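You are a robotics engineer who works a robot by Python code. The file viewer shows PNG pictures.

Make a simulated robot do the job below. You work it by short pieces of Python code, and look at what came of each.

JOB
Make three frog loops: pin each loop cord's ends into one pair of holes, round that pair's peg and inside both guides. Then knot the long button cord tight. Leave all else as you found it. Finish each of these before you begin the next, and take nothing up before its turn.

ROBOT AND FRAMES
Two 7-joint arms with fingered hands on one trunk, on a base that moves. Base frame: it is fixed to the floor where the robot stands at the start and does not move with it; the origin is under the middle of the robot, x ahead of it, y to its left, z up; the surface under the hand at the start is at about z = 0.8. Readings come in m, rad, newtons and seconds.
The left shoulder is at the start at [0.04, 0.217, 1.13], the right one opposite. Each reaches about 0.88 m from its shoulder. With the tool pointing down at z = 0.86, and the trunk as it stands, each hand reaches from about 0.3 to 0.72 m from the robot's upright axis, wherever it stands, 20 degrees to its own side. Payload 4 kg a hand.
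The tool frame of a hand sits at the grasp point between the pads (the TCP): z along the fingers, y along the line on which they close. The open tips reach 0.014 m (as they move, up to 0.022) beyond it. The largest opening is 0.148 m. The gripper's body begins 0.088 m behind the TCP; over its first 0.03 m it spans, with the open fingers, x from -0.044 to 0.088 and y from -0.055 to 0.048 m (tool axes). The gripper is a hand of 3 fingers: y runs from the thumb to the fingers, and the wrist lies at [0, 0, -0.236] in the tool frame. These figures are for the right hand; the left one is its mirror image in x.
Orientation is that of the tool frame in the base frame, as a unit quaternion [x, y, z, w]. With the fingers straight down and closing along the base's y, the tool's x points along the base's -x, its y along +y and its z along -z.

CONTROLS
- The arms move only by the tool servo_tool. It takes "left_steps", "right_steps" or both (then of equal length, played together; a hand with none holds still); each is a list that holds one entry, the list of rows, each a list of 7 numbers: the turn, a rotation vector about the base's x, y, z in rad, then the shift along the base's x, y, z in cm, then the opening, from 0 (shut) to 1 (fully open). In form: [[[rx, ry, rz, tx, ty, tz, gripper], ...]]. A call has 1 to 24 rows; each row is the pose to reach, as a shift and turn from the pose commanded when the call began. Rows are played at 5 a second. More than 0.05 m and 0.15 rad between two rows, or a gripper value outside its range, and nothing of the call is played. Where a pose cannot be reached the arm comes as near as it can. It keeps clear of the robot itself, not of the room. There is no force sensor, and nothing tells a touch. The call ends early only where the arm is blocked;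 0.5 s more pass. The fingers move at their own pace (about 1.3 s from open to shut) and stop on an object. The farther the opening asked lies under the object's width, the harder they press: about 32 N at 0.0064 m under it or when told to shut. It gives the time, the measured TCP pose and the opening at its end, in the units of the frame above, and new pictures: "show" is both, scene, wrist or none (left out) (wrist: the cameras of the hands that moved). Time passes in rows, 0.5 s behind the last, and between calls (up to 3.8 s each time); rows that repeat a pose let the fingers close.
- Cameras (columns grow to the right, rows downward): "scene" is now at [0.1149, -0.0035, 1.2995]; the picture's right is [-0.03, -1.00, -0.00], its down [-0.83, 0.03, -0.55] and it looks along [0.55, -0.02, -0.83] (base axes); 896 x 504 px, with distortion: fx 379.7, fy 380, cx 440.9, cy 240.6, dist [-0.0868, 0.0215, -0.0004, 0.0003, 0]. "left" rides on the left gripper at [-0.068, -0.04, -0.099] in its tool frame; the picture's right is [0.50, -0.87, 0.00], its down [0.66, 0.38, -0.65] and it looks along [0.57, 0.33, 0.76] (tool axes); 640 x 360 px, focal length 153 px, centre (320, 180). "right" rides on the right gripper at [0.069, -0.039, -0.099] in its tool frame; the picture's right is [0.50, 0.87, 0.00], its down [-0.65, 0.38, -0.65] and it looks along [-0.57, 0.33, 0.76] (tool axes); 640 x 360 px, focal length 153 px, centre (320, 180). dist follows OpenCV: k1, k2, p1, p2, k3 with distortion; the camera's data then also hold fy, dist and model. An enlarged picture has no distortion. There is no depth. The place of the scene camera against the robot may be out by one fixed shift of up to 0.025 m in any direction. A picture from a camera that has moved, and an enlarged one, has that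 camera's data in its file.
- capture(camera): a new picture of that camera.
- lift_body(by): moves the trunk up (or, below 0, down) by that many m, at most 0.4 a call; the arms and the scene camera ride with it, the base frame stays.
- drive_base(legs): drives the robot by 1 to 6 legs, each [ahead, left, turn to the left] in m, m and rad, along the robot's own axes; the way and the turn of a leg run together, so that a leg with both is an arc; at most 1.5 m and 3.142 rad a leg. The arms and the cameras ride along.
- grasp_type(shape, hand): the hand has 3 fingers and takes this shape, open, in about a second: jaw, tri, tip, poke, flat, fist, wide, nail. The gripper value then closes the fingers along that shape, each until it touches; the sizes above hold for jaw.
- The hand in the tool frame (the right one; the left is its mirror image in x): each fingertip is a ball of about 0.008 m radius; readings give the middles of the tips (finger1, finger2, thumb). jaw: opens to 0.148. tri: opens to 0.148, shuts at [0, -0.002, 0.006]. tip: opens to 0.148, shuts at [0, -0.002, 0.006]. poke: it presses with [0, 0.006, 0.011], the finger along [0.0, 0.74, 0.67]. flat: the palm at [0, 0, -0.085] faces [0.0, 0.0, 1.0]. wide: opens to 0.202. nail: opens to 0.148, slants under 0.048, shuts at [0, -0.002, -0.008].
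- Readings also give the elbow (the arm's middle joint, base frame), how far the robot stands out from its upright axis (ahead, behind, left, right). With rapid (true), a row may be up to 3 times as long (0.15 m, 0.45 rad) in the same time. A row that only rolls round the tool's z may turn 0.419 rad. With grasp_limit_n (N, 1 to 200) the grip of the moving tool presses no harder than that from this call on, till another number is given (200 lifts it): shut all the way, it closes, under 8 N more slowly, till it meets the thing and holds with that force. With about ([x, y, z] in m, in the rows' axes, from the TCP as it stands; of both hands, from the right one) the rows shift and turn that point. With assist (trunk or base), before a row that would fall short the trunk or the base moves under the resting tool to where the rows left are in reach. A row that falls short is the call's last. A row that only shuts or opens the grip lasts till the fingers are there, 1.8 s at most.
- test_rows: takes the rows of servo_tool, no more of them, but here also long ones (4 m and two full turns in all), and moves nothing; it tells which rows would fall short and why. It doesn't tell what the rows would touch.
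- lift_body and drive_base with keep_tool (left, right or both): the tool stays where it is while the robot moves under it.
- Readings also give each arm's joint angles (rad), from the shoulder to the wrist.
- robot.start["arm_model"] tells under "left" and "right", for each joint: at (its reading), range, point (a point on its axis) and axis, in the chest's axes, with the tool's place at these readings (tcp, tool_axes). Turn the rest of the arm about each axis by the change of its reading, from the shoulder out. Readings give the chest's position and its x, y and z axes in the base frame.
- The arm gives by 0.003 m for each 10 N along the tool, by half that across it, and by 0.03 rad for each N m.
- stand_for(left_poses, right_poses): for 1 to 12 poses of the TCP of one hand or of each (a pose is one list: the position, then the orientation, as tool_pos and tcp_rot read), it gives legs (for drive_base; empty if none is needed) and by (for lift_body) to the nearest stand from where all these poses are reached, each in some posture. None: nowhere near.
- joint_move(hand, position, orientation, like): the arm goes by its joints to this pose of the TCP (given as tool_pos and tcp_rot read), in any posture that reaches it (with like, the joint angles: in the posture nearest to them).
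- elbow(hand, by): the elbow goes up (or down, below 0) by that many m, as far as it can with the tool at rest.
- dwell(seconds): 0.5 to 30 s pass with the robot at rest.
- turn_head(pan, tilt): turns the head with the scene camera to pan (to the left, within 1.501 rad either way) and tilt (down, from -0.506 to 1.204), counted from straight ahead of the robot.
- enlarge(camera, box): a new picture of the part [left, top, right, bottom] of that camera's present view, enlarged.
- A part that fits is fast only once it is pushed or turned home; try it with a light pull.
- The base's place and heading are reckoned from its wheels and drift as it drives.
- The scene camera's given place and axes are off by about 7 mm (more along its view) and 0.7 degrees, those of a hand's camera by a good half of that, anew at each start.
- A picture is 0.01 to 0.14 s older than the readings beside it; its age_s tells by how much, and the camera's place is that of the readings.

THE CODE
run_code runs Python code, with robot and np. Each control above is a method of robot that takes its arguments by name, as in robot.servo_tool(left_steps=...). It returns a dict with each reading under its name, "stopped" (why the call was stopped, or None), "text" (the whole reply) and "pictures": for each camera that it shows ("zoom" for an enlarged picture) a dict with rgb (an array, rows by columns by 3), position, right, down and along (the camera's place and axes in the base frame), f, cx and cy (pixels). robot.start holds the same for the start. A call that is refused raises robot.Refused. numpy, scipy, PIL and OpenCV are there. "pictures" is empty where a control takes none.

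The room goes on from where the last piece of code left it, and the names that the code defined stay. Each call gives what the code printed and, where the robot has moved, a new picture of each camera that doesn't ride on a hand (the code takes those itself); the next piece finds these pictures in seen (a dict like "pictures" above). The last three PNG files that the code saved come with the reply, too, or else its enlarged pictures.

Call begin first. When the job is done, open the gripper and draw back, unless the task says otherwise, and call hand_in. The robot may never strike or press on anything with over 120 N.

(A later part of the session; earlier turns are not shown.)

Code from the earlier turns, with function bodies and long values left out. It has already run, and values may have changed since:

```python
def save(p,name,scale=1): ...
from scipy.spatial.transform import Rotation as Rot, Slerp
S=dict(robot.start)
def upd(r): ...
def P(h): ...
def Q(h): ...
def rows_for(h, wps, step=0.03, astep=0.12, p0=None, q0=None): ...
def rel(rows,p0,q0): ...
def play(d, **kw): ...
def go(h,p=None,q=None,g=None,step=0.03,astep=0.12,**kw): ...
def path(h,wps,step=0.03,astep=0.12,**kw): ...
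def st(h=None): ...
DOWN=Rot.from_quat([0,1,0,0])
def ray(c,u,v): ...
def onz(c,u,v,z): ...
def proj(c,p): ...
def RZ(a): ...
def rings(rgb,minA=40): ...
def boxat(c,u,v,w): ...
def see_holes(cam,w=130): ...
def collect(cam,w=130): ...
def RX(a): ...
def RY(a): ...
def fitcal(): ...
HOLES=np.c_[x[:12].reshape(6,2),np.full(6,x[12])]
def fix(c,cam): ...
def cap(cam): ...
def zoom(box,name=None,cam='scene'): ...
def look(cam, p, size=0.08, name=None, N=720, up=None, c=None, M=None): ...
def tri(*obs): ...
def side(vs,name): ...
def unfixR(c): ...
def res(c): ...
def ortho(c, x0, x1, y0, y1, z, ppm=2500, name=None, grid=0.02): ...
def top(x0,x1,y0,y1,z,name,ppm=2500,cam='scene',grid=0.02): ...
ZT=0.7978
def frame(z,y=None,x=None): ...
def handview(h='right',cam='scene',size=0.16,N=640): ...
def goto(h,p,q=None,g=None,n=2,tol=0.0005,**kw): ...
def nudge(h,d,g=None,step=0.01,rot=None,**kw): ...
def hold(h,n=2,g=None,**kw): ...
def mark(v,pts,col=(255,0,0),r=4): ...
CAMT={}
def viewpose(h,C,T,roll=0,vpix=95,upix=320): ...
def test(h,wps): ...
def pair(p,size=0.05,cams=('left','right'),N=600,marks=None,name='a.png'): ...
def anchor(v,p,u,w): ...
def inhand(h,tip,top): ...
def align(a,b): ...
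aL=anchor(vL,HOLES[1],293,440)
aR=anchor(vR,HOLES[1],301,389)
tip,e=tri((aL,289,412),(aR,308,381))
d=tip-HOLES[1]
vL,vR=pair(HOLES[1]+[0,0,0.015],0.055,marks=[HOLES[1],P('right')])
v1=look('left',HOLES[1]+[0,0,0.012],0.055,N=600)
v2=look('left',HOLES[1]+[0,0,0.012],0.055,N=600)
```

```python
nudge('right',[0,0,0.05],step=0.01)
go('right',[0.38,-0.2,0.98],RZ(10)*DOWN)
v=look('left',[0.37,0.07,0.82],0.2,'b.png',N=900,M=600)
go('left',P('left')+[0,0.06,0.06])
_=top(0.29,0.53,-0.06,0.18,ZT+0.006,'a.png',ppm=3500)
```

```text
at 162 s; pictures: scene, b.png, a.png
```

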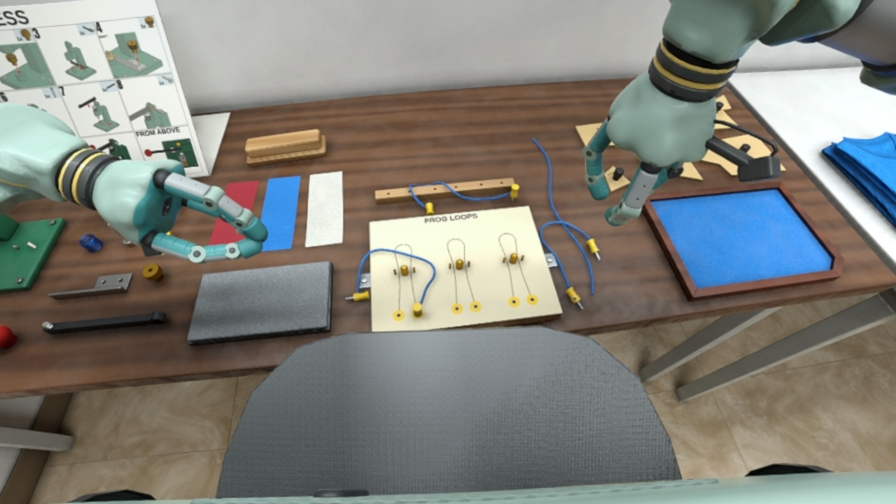

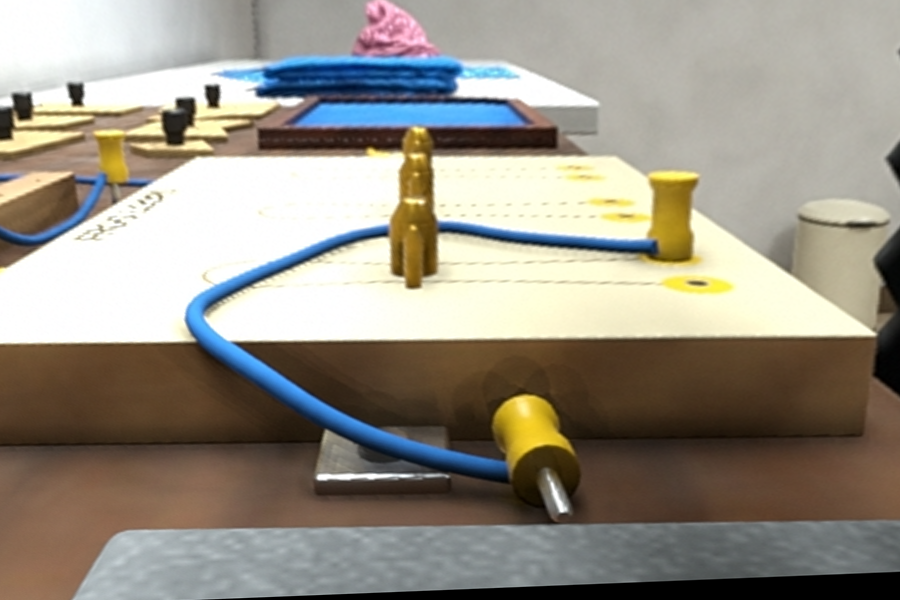

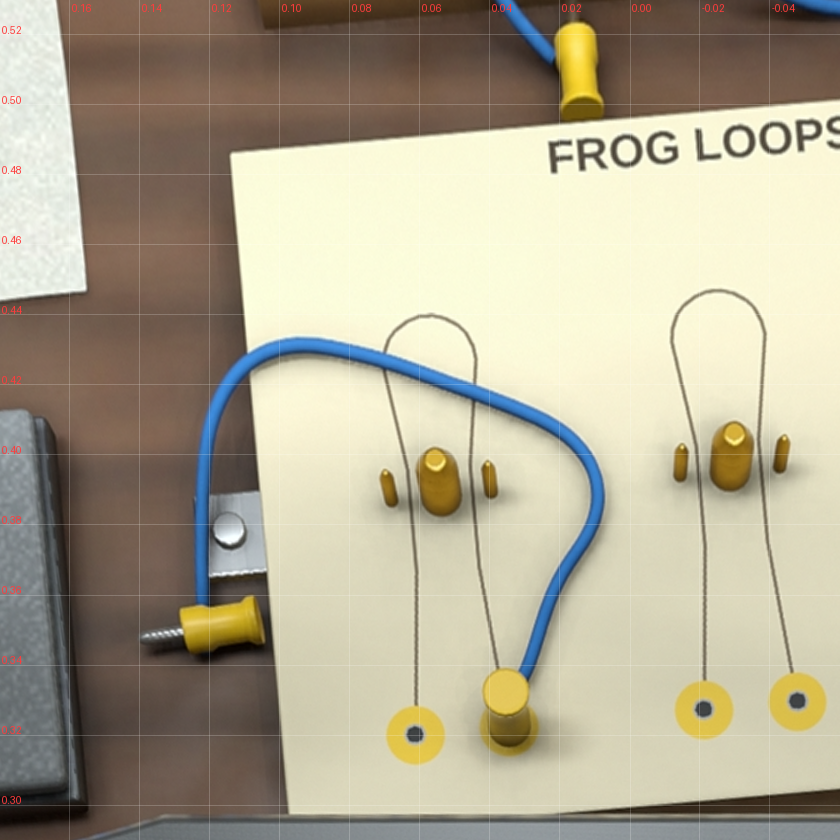

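```python
go('left',[0.40,0.17,0.96],RZ(90)*DOWN,0.15)
goto('left',[0.4175,0.092,0.86],RZ(85)*DOWN,0.15,n=1); st('left')
# right hand as a low side viewer from the right
p,q=viewpose('right',[0.43,-0.15,0.885],[0.417,0.09,0.825],0)
print(p,q.apply([0,0,1]),test('right',[(p+[0,-0.03,.06],q,0),(p,q,0)])[:200])
hold('right',2,0.0)
path('right',[(p+[0,-0.03,.06],q,0),(p,q,0)]); st('right')
vL,vR=pair([0.4175,0.092,0.83],0.09,marks=[[0.4175,0.092,0.822],P('left')])
```

```text
left [0.419  0.0908 0.8595] [-0.6718  0.7407  0.001   0.004 ] w 0.0209 j [1.459, 0.506, -1.548, 2.042, -2.314, 1.943, 0.806] el [0.3716, 0.366, 1.0952]
t 167.5
[ 0.4239 -0.0335  0.9089] [-0.0511  0.8987 -0.4356] every row is in reach
right fingertips at the last pose, as now bent (base frame): [[0.412, -0.031, 0.9], [0.426, -0.019, 0.925], [0.442, -0.029, 0.901]]
right [ 0.4255 -0.0342  0.9093] [-0.4438  0.7216  0.4668  0.2539] w 0.0 j [0.764, 0.723, -0.789, 1.984, -1.681, 1.237, 0.993] el [0.2551, -0.4434, 0.9304]
t 173.5
at 174 s; pictures: scene, a.png
```

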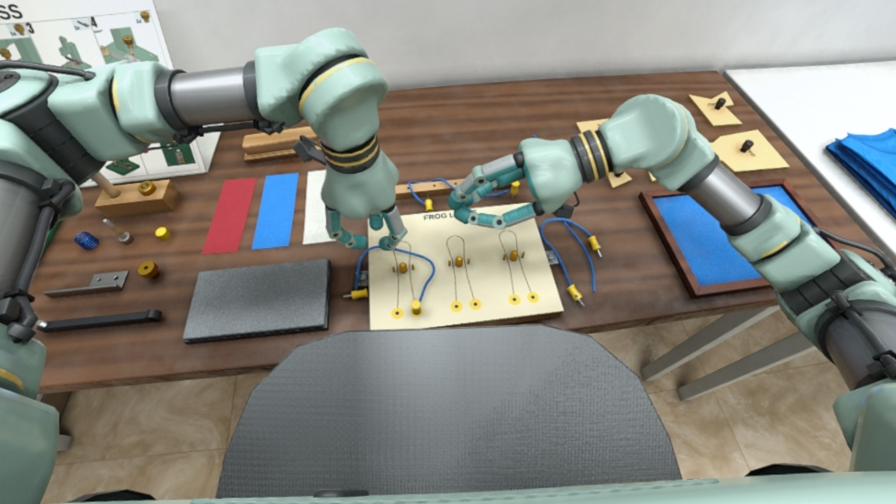

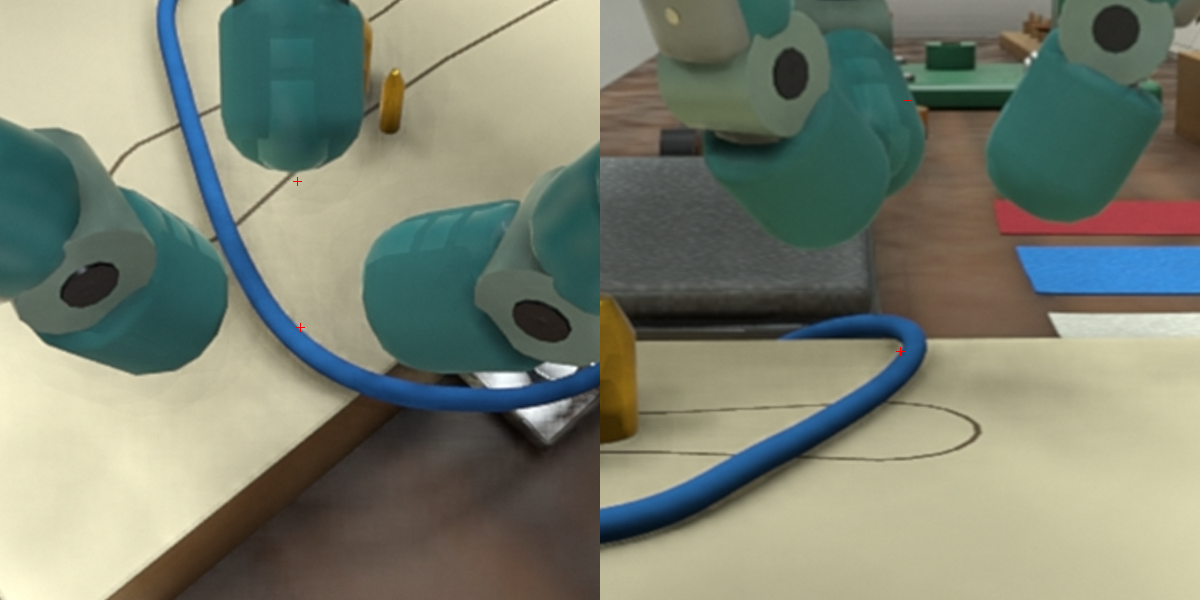

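```python
nudge('left',[0,0,-0.024],step=0.006); st('left')
c0=[0.419,0.092,0.83]
a1=look('right',c0,0.07,N=500)
hold('left',4,0.0,grasp_limit_n=10); st('left'); print(S['left_fingertips'])
a2=look('right',c0,0.07,N=500); b2=look('left',c0,0.07,N=500)
side([a1,a2],'a.png')
nudge('left',[0,0,0.02],step=0.005); st('left')
a3=look('right',np.array(c0)+[0,0,.01],0.07,N=500)
side([b2,a3],'b.png')
```

```text
left [0.4187 0.0908 0.8373] [-0.6739  0.7389  0.002   0.002 ] w 0.0211 j [1.435, 0.506, -1.56, 2.032, -2.33, 1.922, 0.81] el [0.3708, 0.367, 1.079]
t 174.7
left [0.4183 0.0902 0.8393] [-0.6728  0.7398  0.      0.002 ] w 0.0 j [1.435, 0.504, -1.557, 2.03, -2.328, 1.922, 0.81] el [0.3718, 0.3663, 1.0776]
t 176.2
[[-0.0147, 0.008, 0.0053], [0.0065, 0.0052, 0.007], [-0.0004, -0.0031, 0.0069]]
left [0.4165 0.0938 0.8562] [-0.6744  0.7384  0.002   0.003 ] w 0.0 j [1.47, 0.51, -1.543, 2.044, -2.3, 1.946, 0.805] el [0.3712, 0.3692, 1.0931]
t 177.8
at 178 s; pictures: scene, a.png, b.png
```

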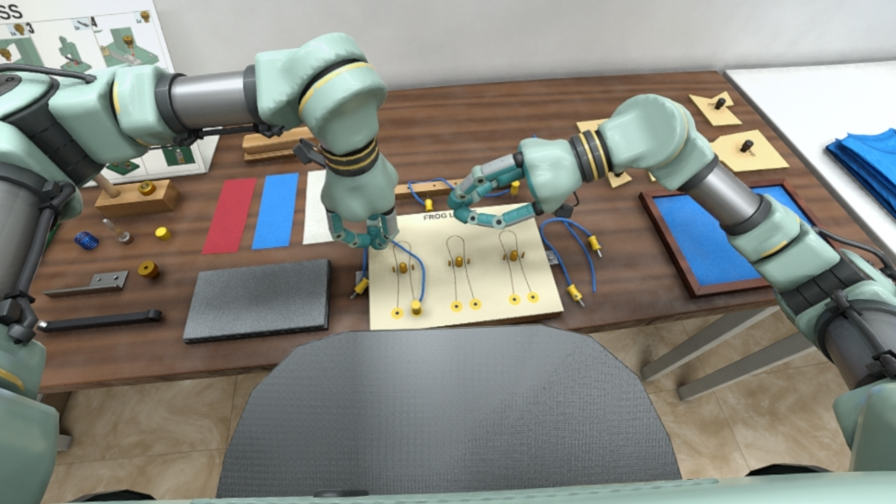

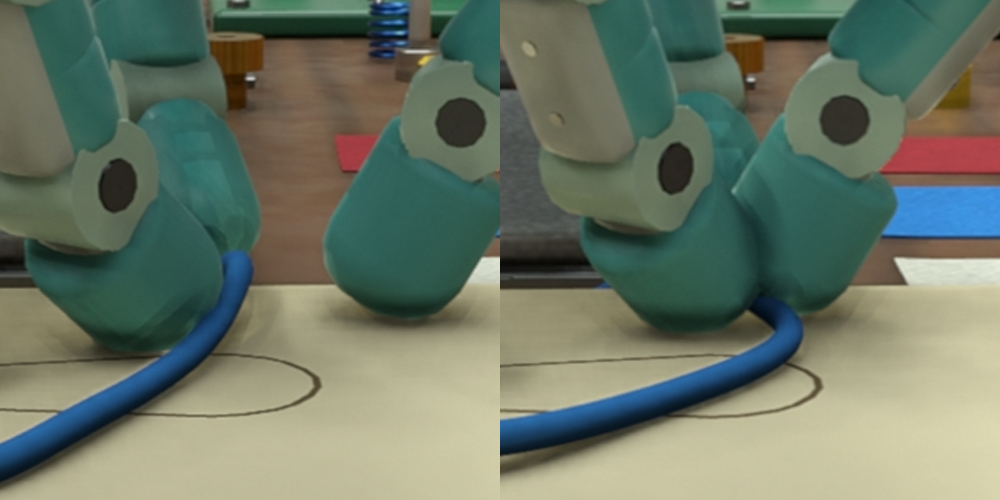

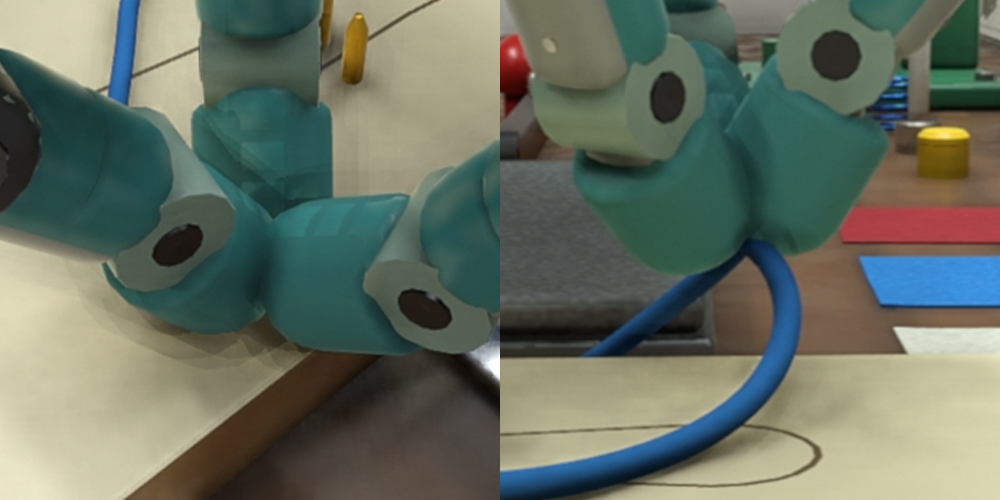

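```python
path('left',[([0.385,0.105,0.90],None,0),([0.35,0.085,0.945],None,0)],step=0.008); st('left'); print(S['left_fingertips'])
robot.dwell(seconds=1.5)
vR,vS=pair([0.35,0.08,0.88],0.2,cams=('right','scene'),N=650)
```

```text
left [0.3512 0.0839 0.9443] [-0.6744  0.7384  0.001   0.004 ] w 0.0 j [1.611, 0.48, -1.395, 2.258, -2.147, 2.107, 0.977] el [0.3756, 0.3588, 1.1411]
t 181.4
[[-0.0093, 0.0044, 0.0028], [0.0043, 0.0045, 0.0075], [-0.0001, -0.0032, 0.0054]]
at 183 s; pictures: scene, a.png
```

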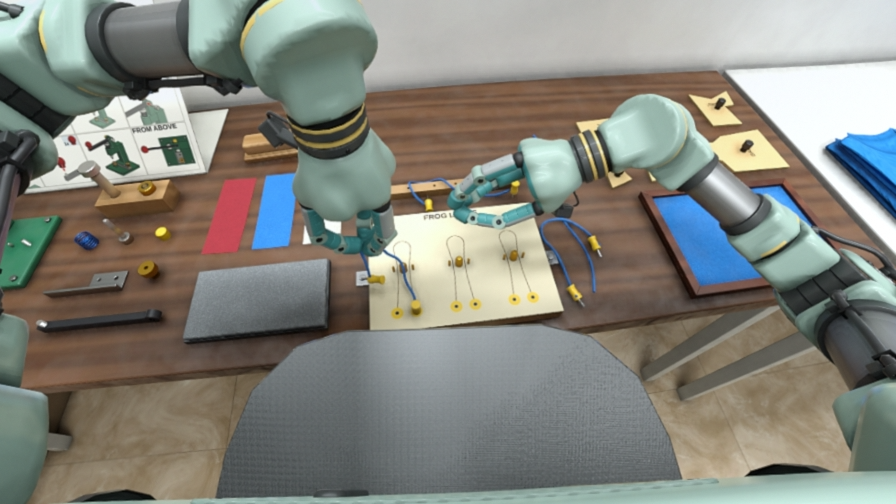

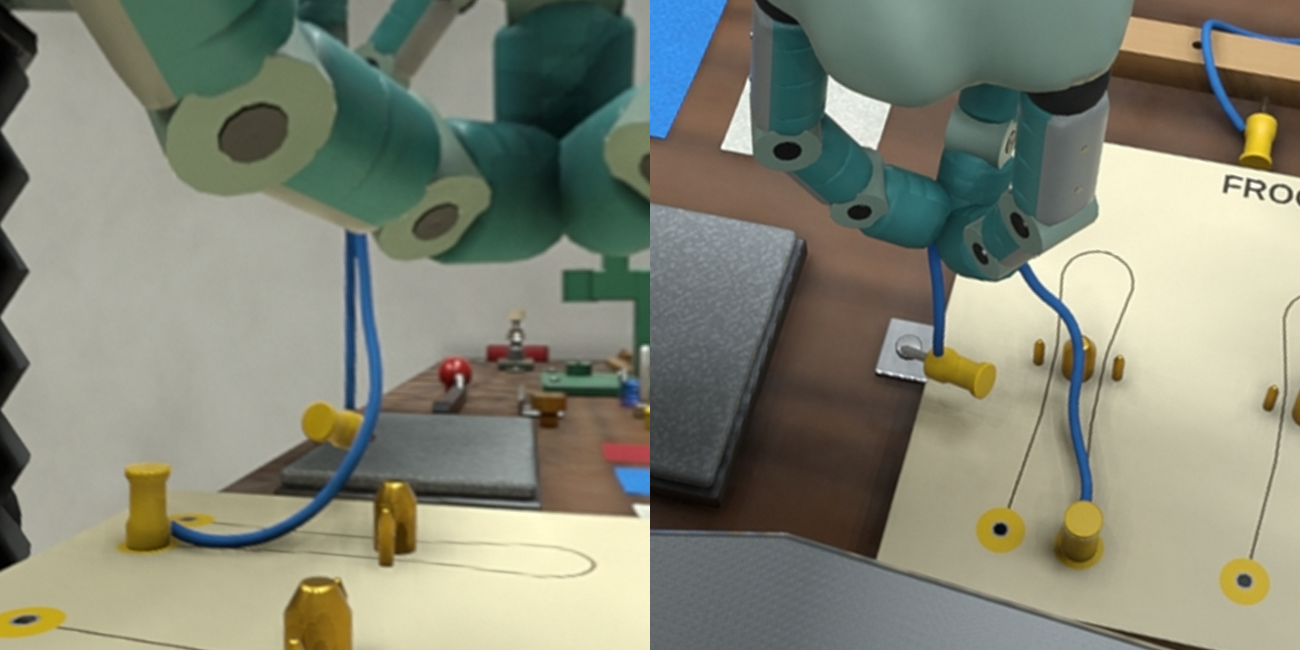

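```python
hold('right',2,0.3)
nudge('right',[-0.02,-0.07,0.02],step=0.02)
path('left',[([0.365,0.05,0.962],RZ(65)*DOWN,0),([0.372,0.025,0.968],RZ(45)*DOWN,0)],step=0.006,astep=0.05); st('left')
robot.dwell(seconds=2)
vR,vS=pair([0.37,0.035,0.89],0.2,cams=('right','scene'),N=650)
```

```text
left [0.3727 0.0262 0.9694] [-0.3829  0.9238 -0.001  -0.002 ] w 0.0 j [1.73, 0.326, -1.466, 2.075, -2.025, 1.993, 0.319] el [0.391, 0.3052, 1.1813]
t 189.3
at 193 s; pictures: scene, a.png
```

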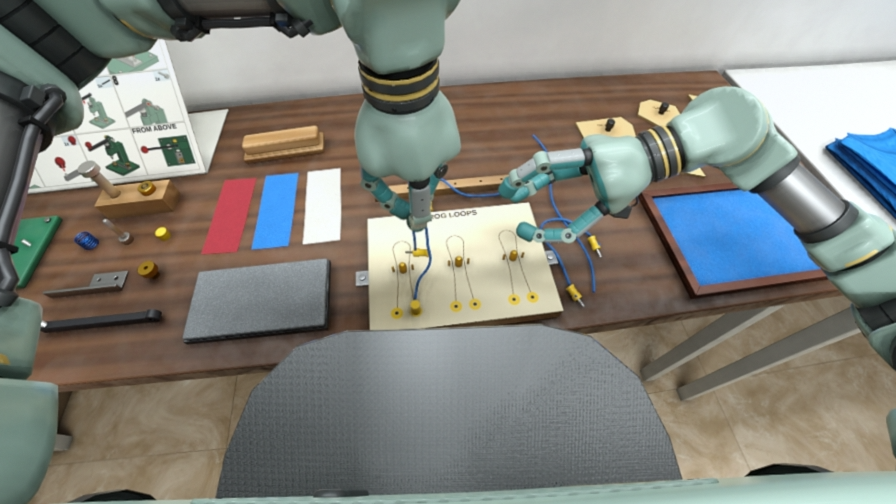

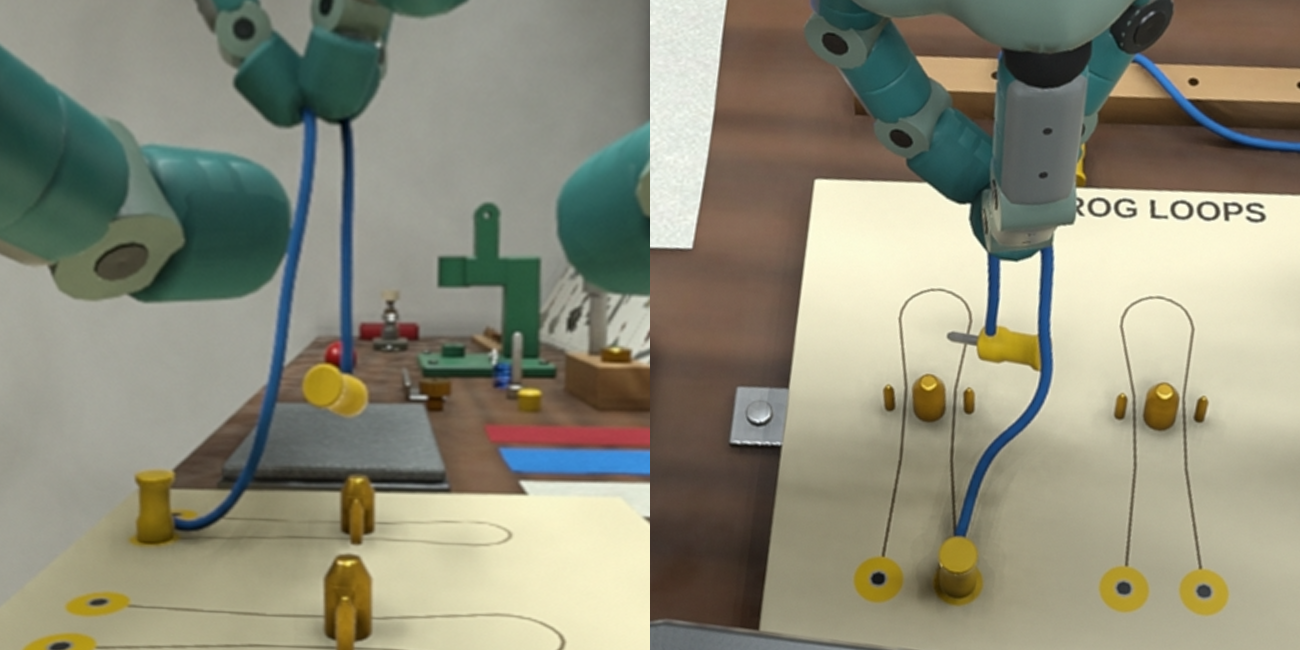

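```python
print(tri((vR,320,385),(vS,390,352)),tri((vR,348,370),(vS,341,333)))
path('left',[([0.378,0.035,0.980],RZ(20)*DOWN,0)],step=0.004,astep=0.05); st('left')
robot.dwell(seconds=2)
vR,vS=pair([0.37,0.035,0.89],0.2,cams=('right','scene'),N=650,name='b.png')
vR,vS=pair([0.38,0.035,0.88],0.07,cams=('right','scene'),N=650)
```

```text
(array([0.3721, 0.0145, 0.8745]), [0.4, 0.4]) (array([0.3772, 0.0309, 0.8764]), [0.6, 0.6])
left [0.3778 0.0321 0.9789] [-0.1749  0.9846 -0.001   0.    ] w 0.0 j [1.796, 0.349, -1.513, 2.056, -1.957, 1.939, -0.133] el [0.3859, 0.3119, 1.2069]
t 195.3
at 198 s; pictures: scene, b.png, a.png
```

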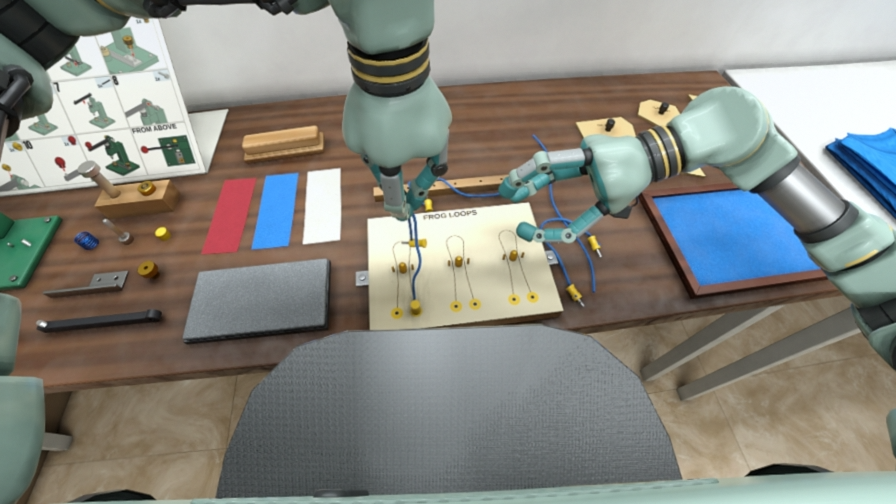

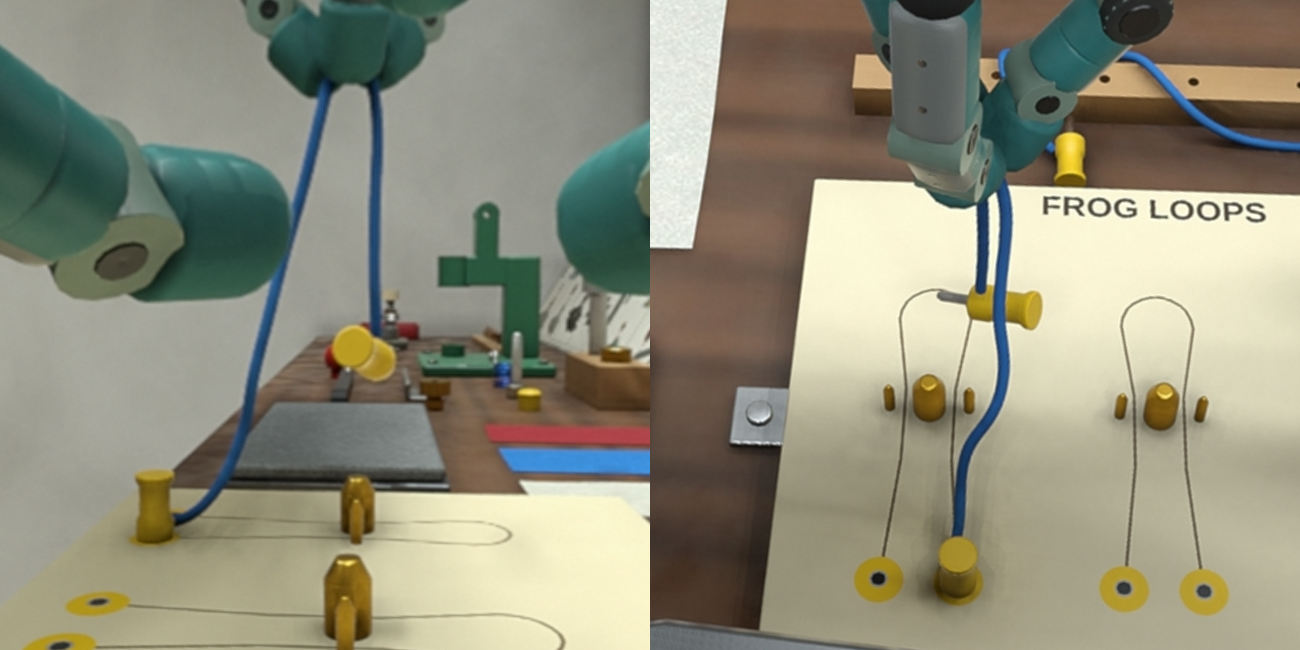

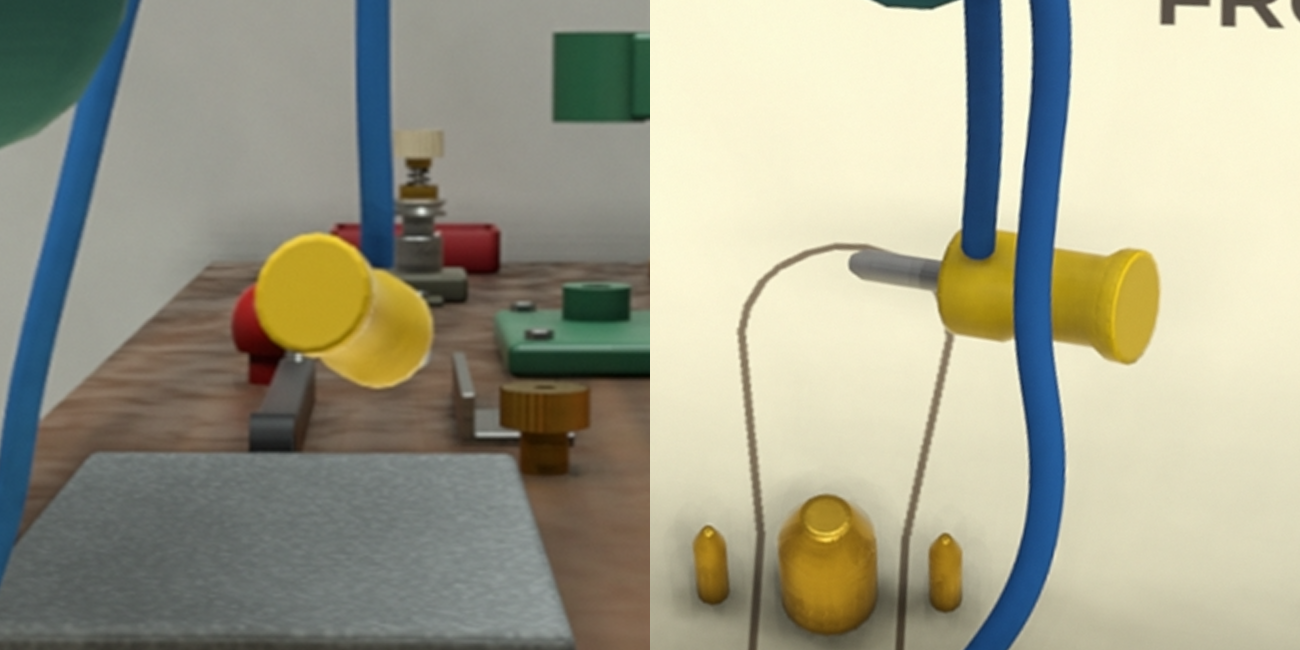

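```python
tp,e=tri((vR,313,292),(vS,487,305)); print(tp,e)
bs,e=tri((vR,381,336),(vS,297,278)); print(bs,e,np.linalg.norm(tp-bs))
d=(bs-tp)/np.linalg.norm(bs-tp); print(d)
def gapframe(z,up,gap):
    # gap: tool-plane angle (deg) that should point to 'up'
    return frame(z,x=up)*Rot.from_euler('z',-gap,degrees=True)
qg=gapframe(d,[0,0,1],210)
print('cam off',qg.apply(CAMT['right'][0]))
pg=tp+d*0.001
print(test('right',[(pg-d*0.04,qg,0.2),(pg,qg,0.2)]))
```

```text
[0.381  0.0177 0.8852] [0.2, 0.2]
[0.3861 0.0388 0.8787] [0.4, 0.4] 0.022649285707990196
[ 0.2233  0.9318 -0.286 ]
cam off [ 0.0371 -0.1129 -0.008 ]
every row is in reach
right fingertips at the last pose, as now bent (base frame): [[0.38, 0.015, 0.854], [0.357, 0.034, 0.897], [0.408, 0.022, 0.897]]
at 198 s; pictures: scene
```

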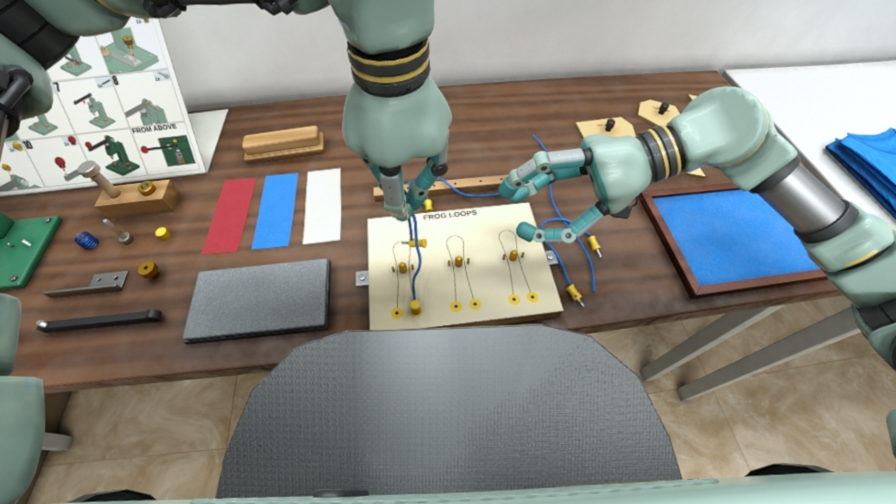

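```python
w=tp+d*0.007   # waist point
dh=np.array([d[0],d[1],0]); dh/=np.linalg.norm(dh)
d2=dh*np.cos(np.radians(26))+np.array([0,0,-np.sin(np.radians(26))])
qg=gapframe(d2,[0,0,1],210); pg=w-d2*0.006
go('right',pg-d2*0.09+[0,0,0.01],qg,0.14,step=0.02)
goto('right',pg-d2*0.03,qg,0.14,step=0.015,n=1); st('right')
vR,vS=pair(w,0.08,cams=('right','scene'),N=650,marks=[w,P('right')+Q('right').apply([0,0,0.036])])
```

```text
right [ 0.3762 -0.0054  0.8994] [ 0.6798 -0.5079 -0.207  -0.4869] w 0.0209 j [0.611, 0.749, -0.84, 2.379, -2.274, 1.03, 0.686] el [0.2183, -0.4468, 0.903]
t 202.8
at 203 s; pictures: scene, a.png
```

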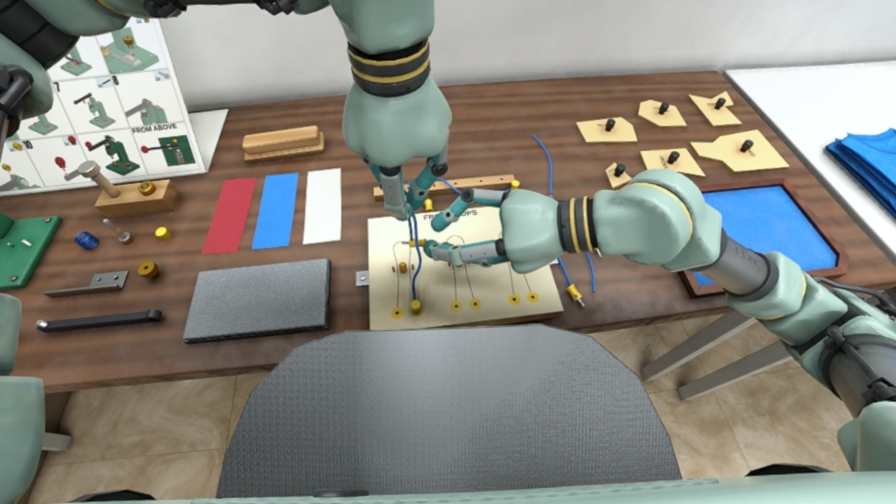

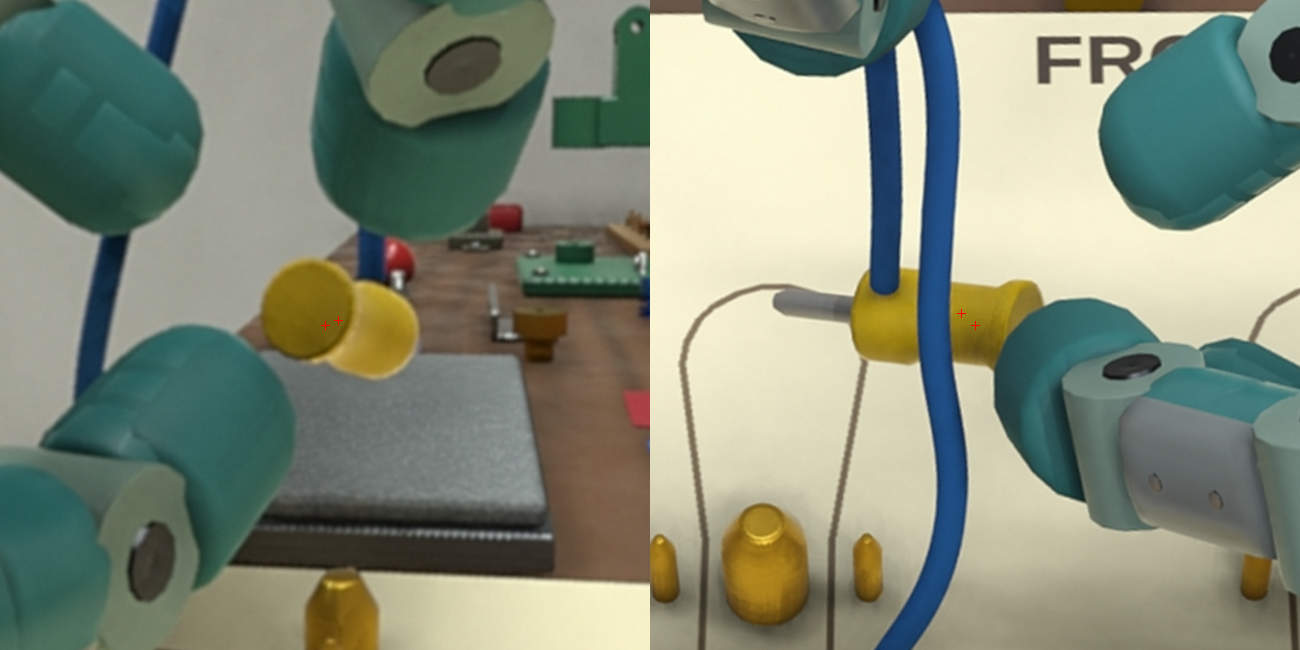

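```python
nudge('right',d2*0.029+np.array([-0.0008,0,0]),step=0.005); st('right')
vR,vS=pair(w,0.08,cams=('right','scene'),N=650,marks=[w,P('right')+Q('right').apply([0,0,0.006])])
```

```text
right [0.3818 0.0199 0.8873] [ 0.6792 -0.5082 -0.2051 -0.4882] w 0.0209 j [0.614, 0.667, -0.881, 2.337, -2.358, 1.052, 0.7] el [0.2309, -0.4257, 0.8895]
t 204.6
at 205 s; pictures: scene, a.png
```

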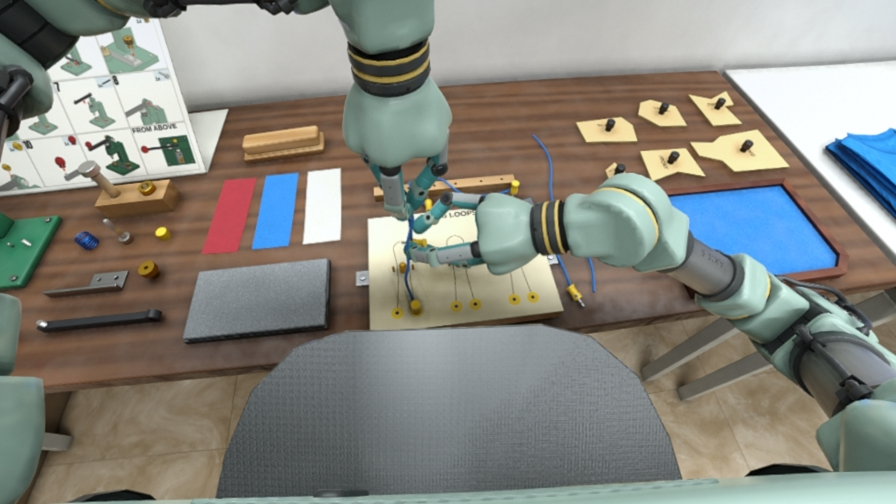

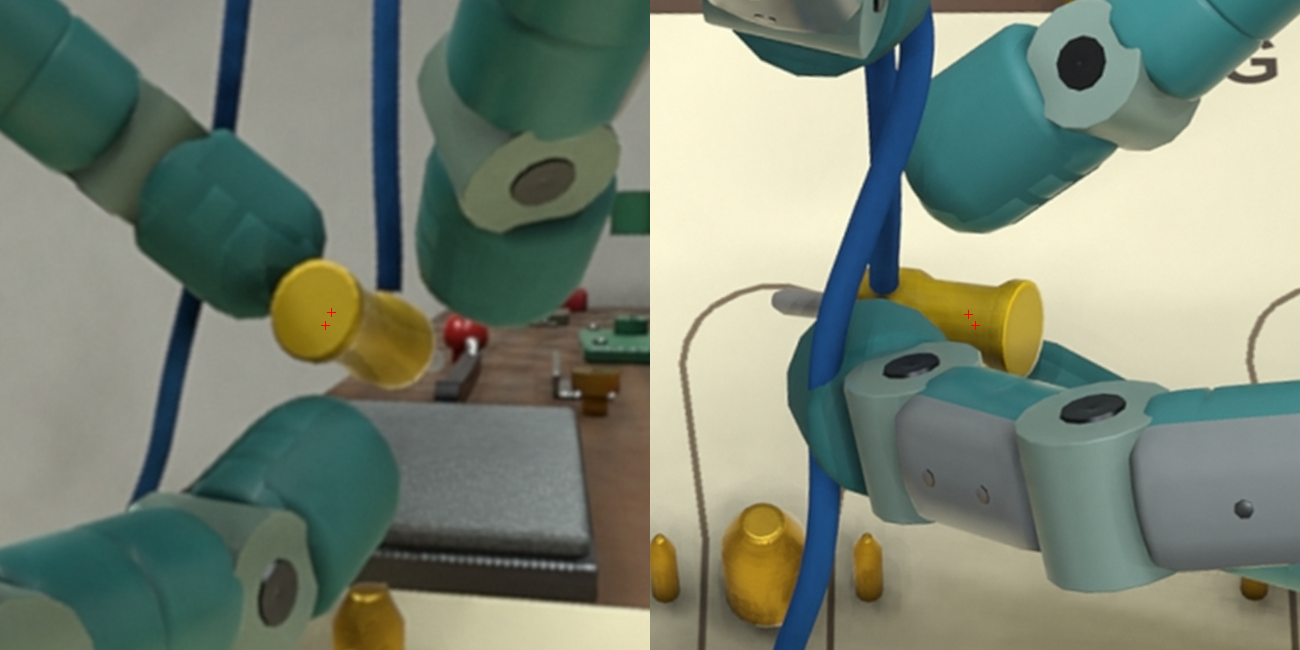

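```python
hold('right',4,0.0,grasp_limit_n=12); st('right'); print(S['right_fingertips'])
vR,vS=pair(w,0.08,cams=('right','scene'),N=650,marks=[w,P('right')+Q('right').apply([0,0,0.034])])
```

```text
right [0.3817 0.02   0.8874] [ 0.6794 -0.5083 -0.2041 -0.4883] w 0.0008 j [0.614, 0.667, -0.881, 2.337, -2.358, 1.051, 0.698] el [0.2309, -0.4257, 0.8895]
t 206.4
[[0.0077, 0.0049, 0.0058], [-0.0059, 0.004, 0.0057], [-0.0001, -0.0081, 0.0065]]
at 206 s; pictures: scene, a.png
```

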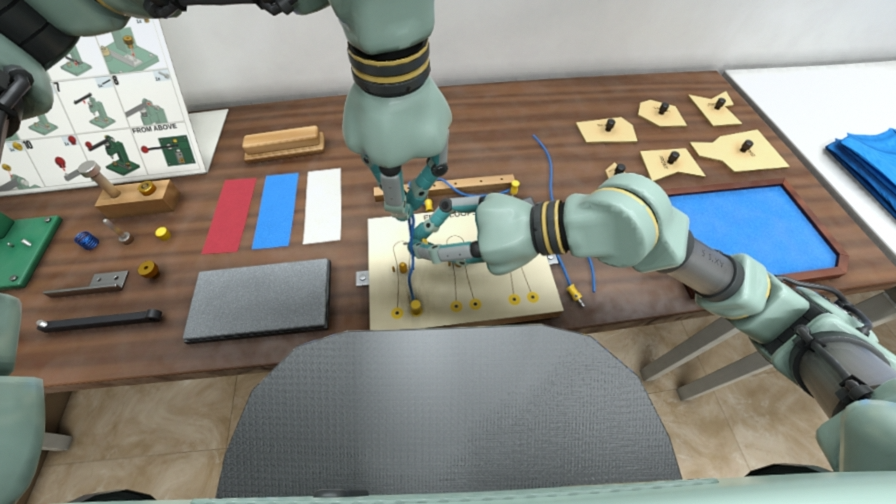

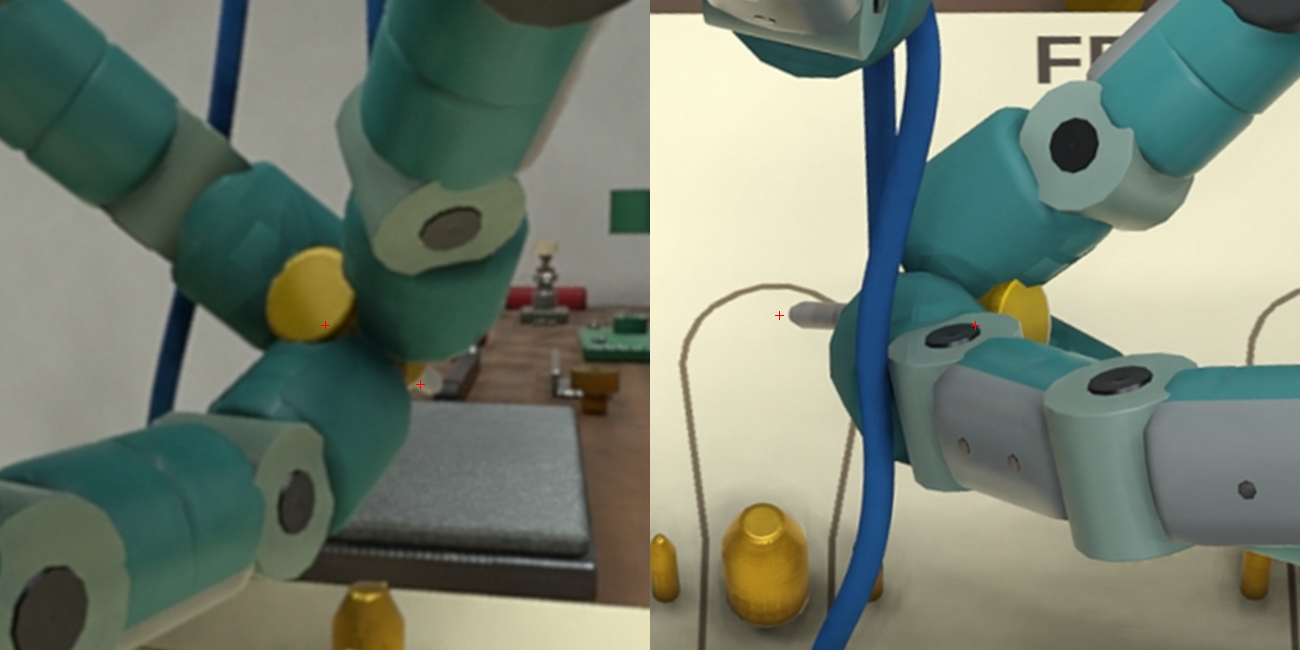

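```python
path('left',[([0.395,0.075,0.95],RZ(40)*DOWN,0),([0.41,0.105,0.895],RZ(70)*DOWN,0)],step=0.01)
hold('left',4,0.2)
nudge('left',[0.0,0.03,0.05],step=0.015)
save(look('scene',[0.38,0.05,0.85],0.25,N=700),'b.png')
pV,qV=viewpose('left',[0.35,0.29,0.875],HOLES[0]+[0,0,.01],-10)
path('left',[(pV+[0,0.03,.06],qV,0.2),(pV,qV,0)]); st('left')
# turn the pin upright
qa=RZ(35)*DOWN
print(test('right',[([0.37,0.04,0.905],None,0),([0.36,0.055,0.905],qa,0)]))
```

```text
left [0.3386 0.1674 0.9136] [ 0.7181 -0.4201  0.182   0.5241] w 0.0002 j [0.791, 1.218, -1.002, 2.051, -1.073, 1.213, 0.571] el [0.1574, 0.5498, 1.0289]
t 217.0
every row is in reach
right fingertips at the last pose, as now bent (base frame): [[0.35, 0.054, 0.9], [0.362, 0.062, 0.9], [0.364, 0.048, 0.9]]
at 217 s; pictures: scene, b.png
```

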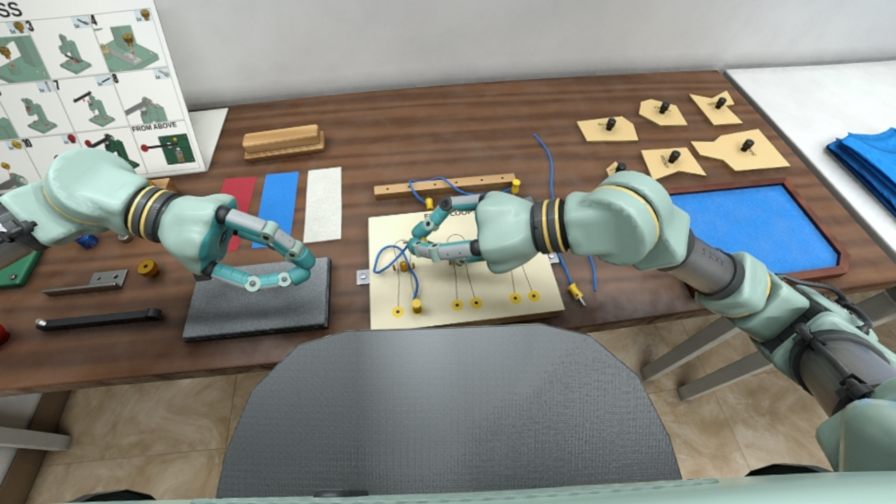

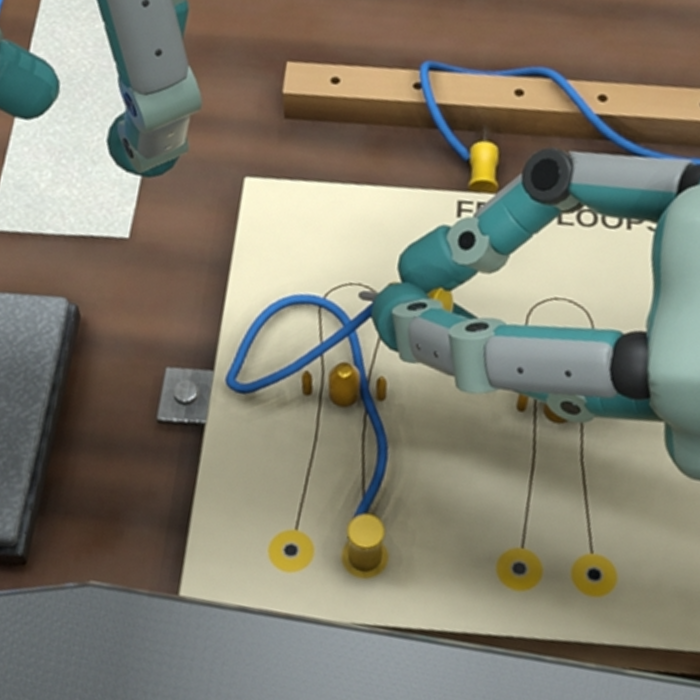

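```python
qa=RZ(60)*DOWN
path('right',[([0.385,0.04,0.905],None,0),([0.385,0.065,0.905],qa,0),([0.35,0.065,0.885],qa,0),([0.32,0.060,0.872],qa,0)],step=0.012,astep=0.1); st('right')
goto('right',HOLES[0]+[0,0,0.040],qa,step=0.006,n=1); st('right')
save(look('left',[0.36,0.06,0.83],0.2,N=800,M=500),'b.png')
vL,vR=pair(HOLES[0]+[0,0,0.02],0.06,marks=[HOLES[0],P('right')])
```

```text
right [0.3186 0.0585 0.8717] [-0.5    0.866  0.     0.001] w 0.0006 j [1.367, 0.045, -1.422, 2.068, -2.494, 2.239, 1.716] el [0.3977, -0.2035, 1.0546]
t 223.1
right [0.314  0.0605 0.8597] [-0.5    0.866  0.001  0.   ] w 0.0 j [1.342, 0.045, -1.443, 2.079, -2.515, 2.227, 1.733] el [0.3991, -0.2035, 1.0447]
t 224.8
at 225 s; pictures: scene, b.png, a.png
```

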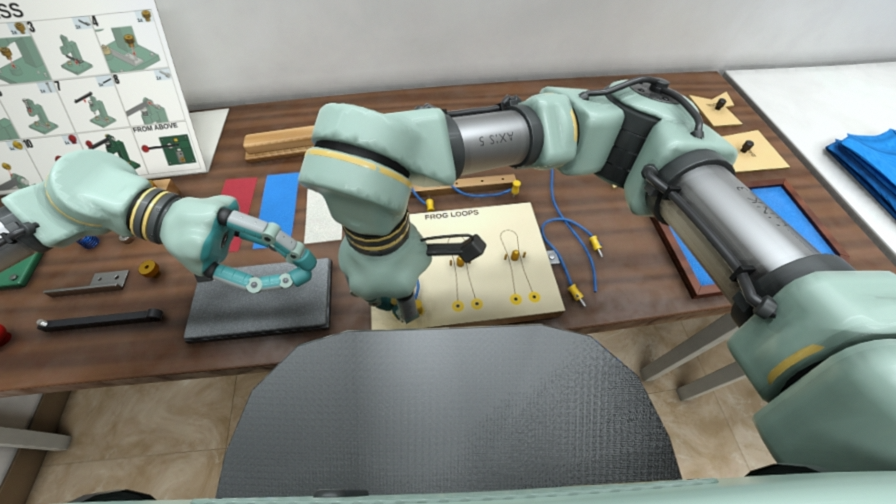

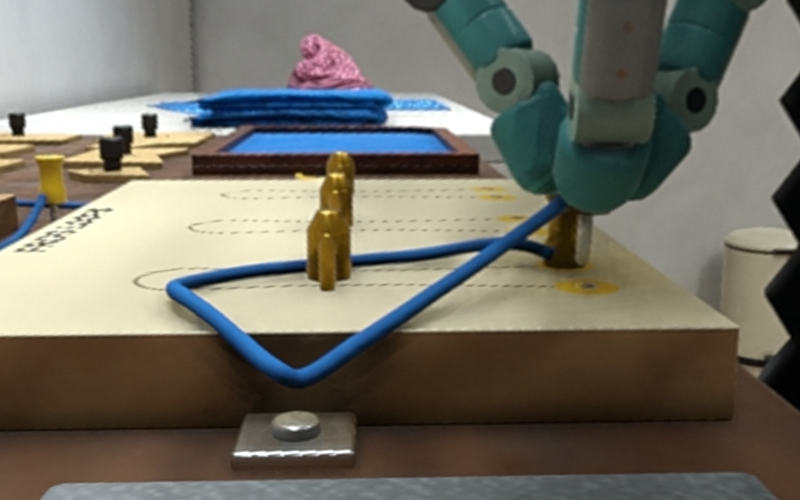

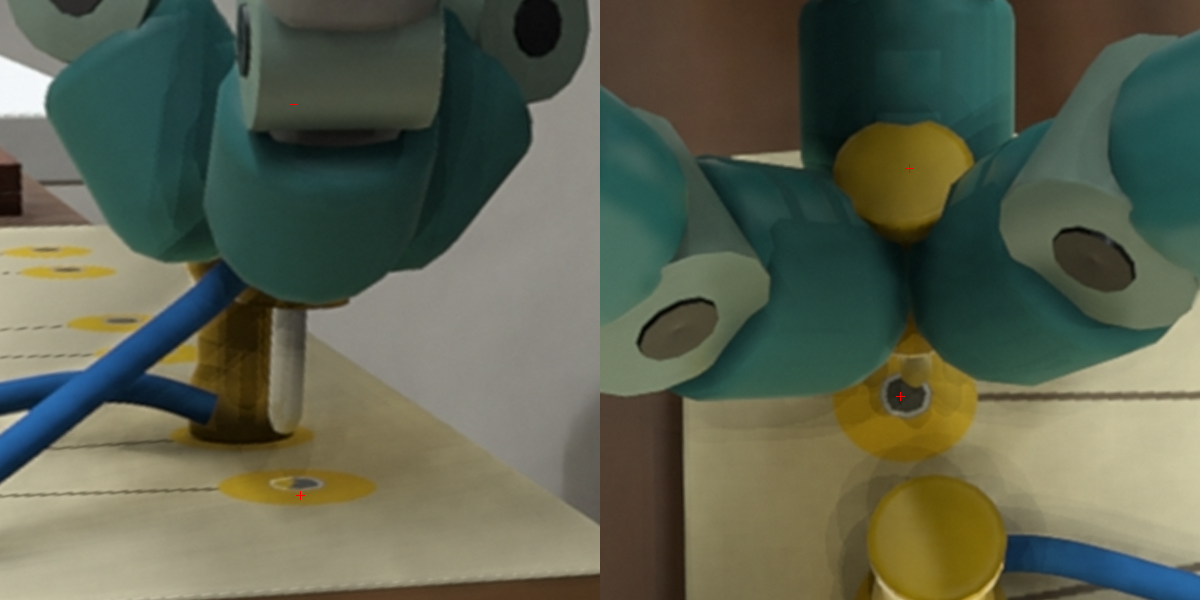

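```python
def topfrom(v,u,w,tip,L=0.035):
    o,d=ray(v,u,w); b=(tip-o)@d; c=((tip-o)@(tip-o))-L*L; return o+d*(b-np.sqrt(b*b-c))
H=HOLES[0]
aL=anchor(vL,H,296,483); aR=anchor(vR,H,305,396)
tip,e=tri((aL,286,431),(aR,317,378)); print(tip-H,e)
tp=topfrom(aR,304,180,tip); print(tp-tip)
def correct(h,tip,tp,H,dz):
    R=align(tp-tip,[0,0,1]); newp=H+[0,0,dz]+R.apply(P(h)-tip)
    print('turn',np.degrees(R.magnitude()).round(1),'shift',newp-P(h))
    return go(h,newp,R*Q(h),step=0.003,astep=0.04)
correct('right',tip,tp,H,0.002)
vL,vR=pair(H+[0,0,0.02],0.06,marks=[H,P('right')])
```

```text
[ 0.0011 -0.0007  0.0053] [0.2, 0.2]
[-0.0013 -0.0001  0.035 ]
turn 2.2 shift [ 0.0002  0.0008 -0.0033]
at 226 s; pictures: scene, a.png
```

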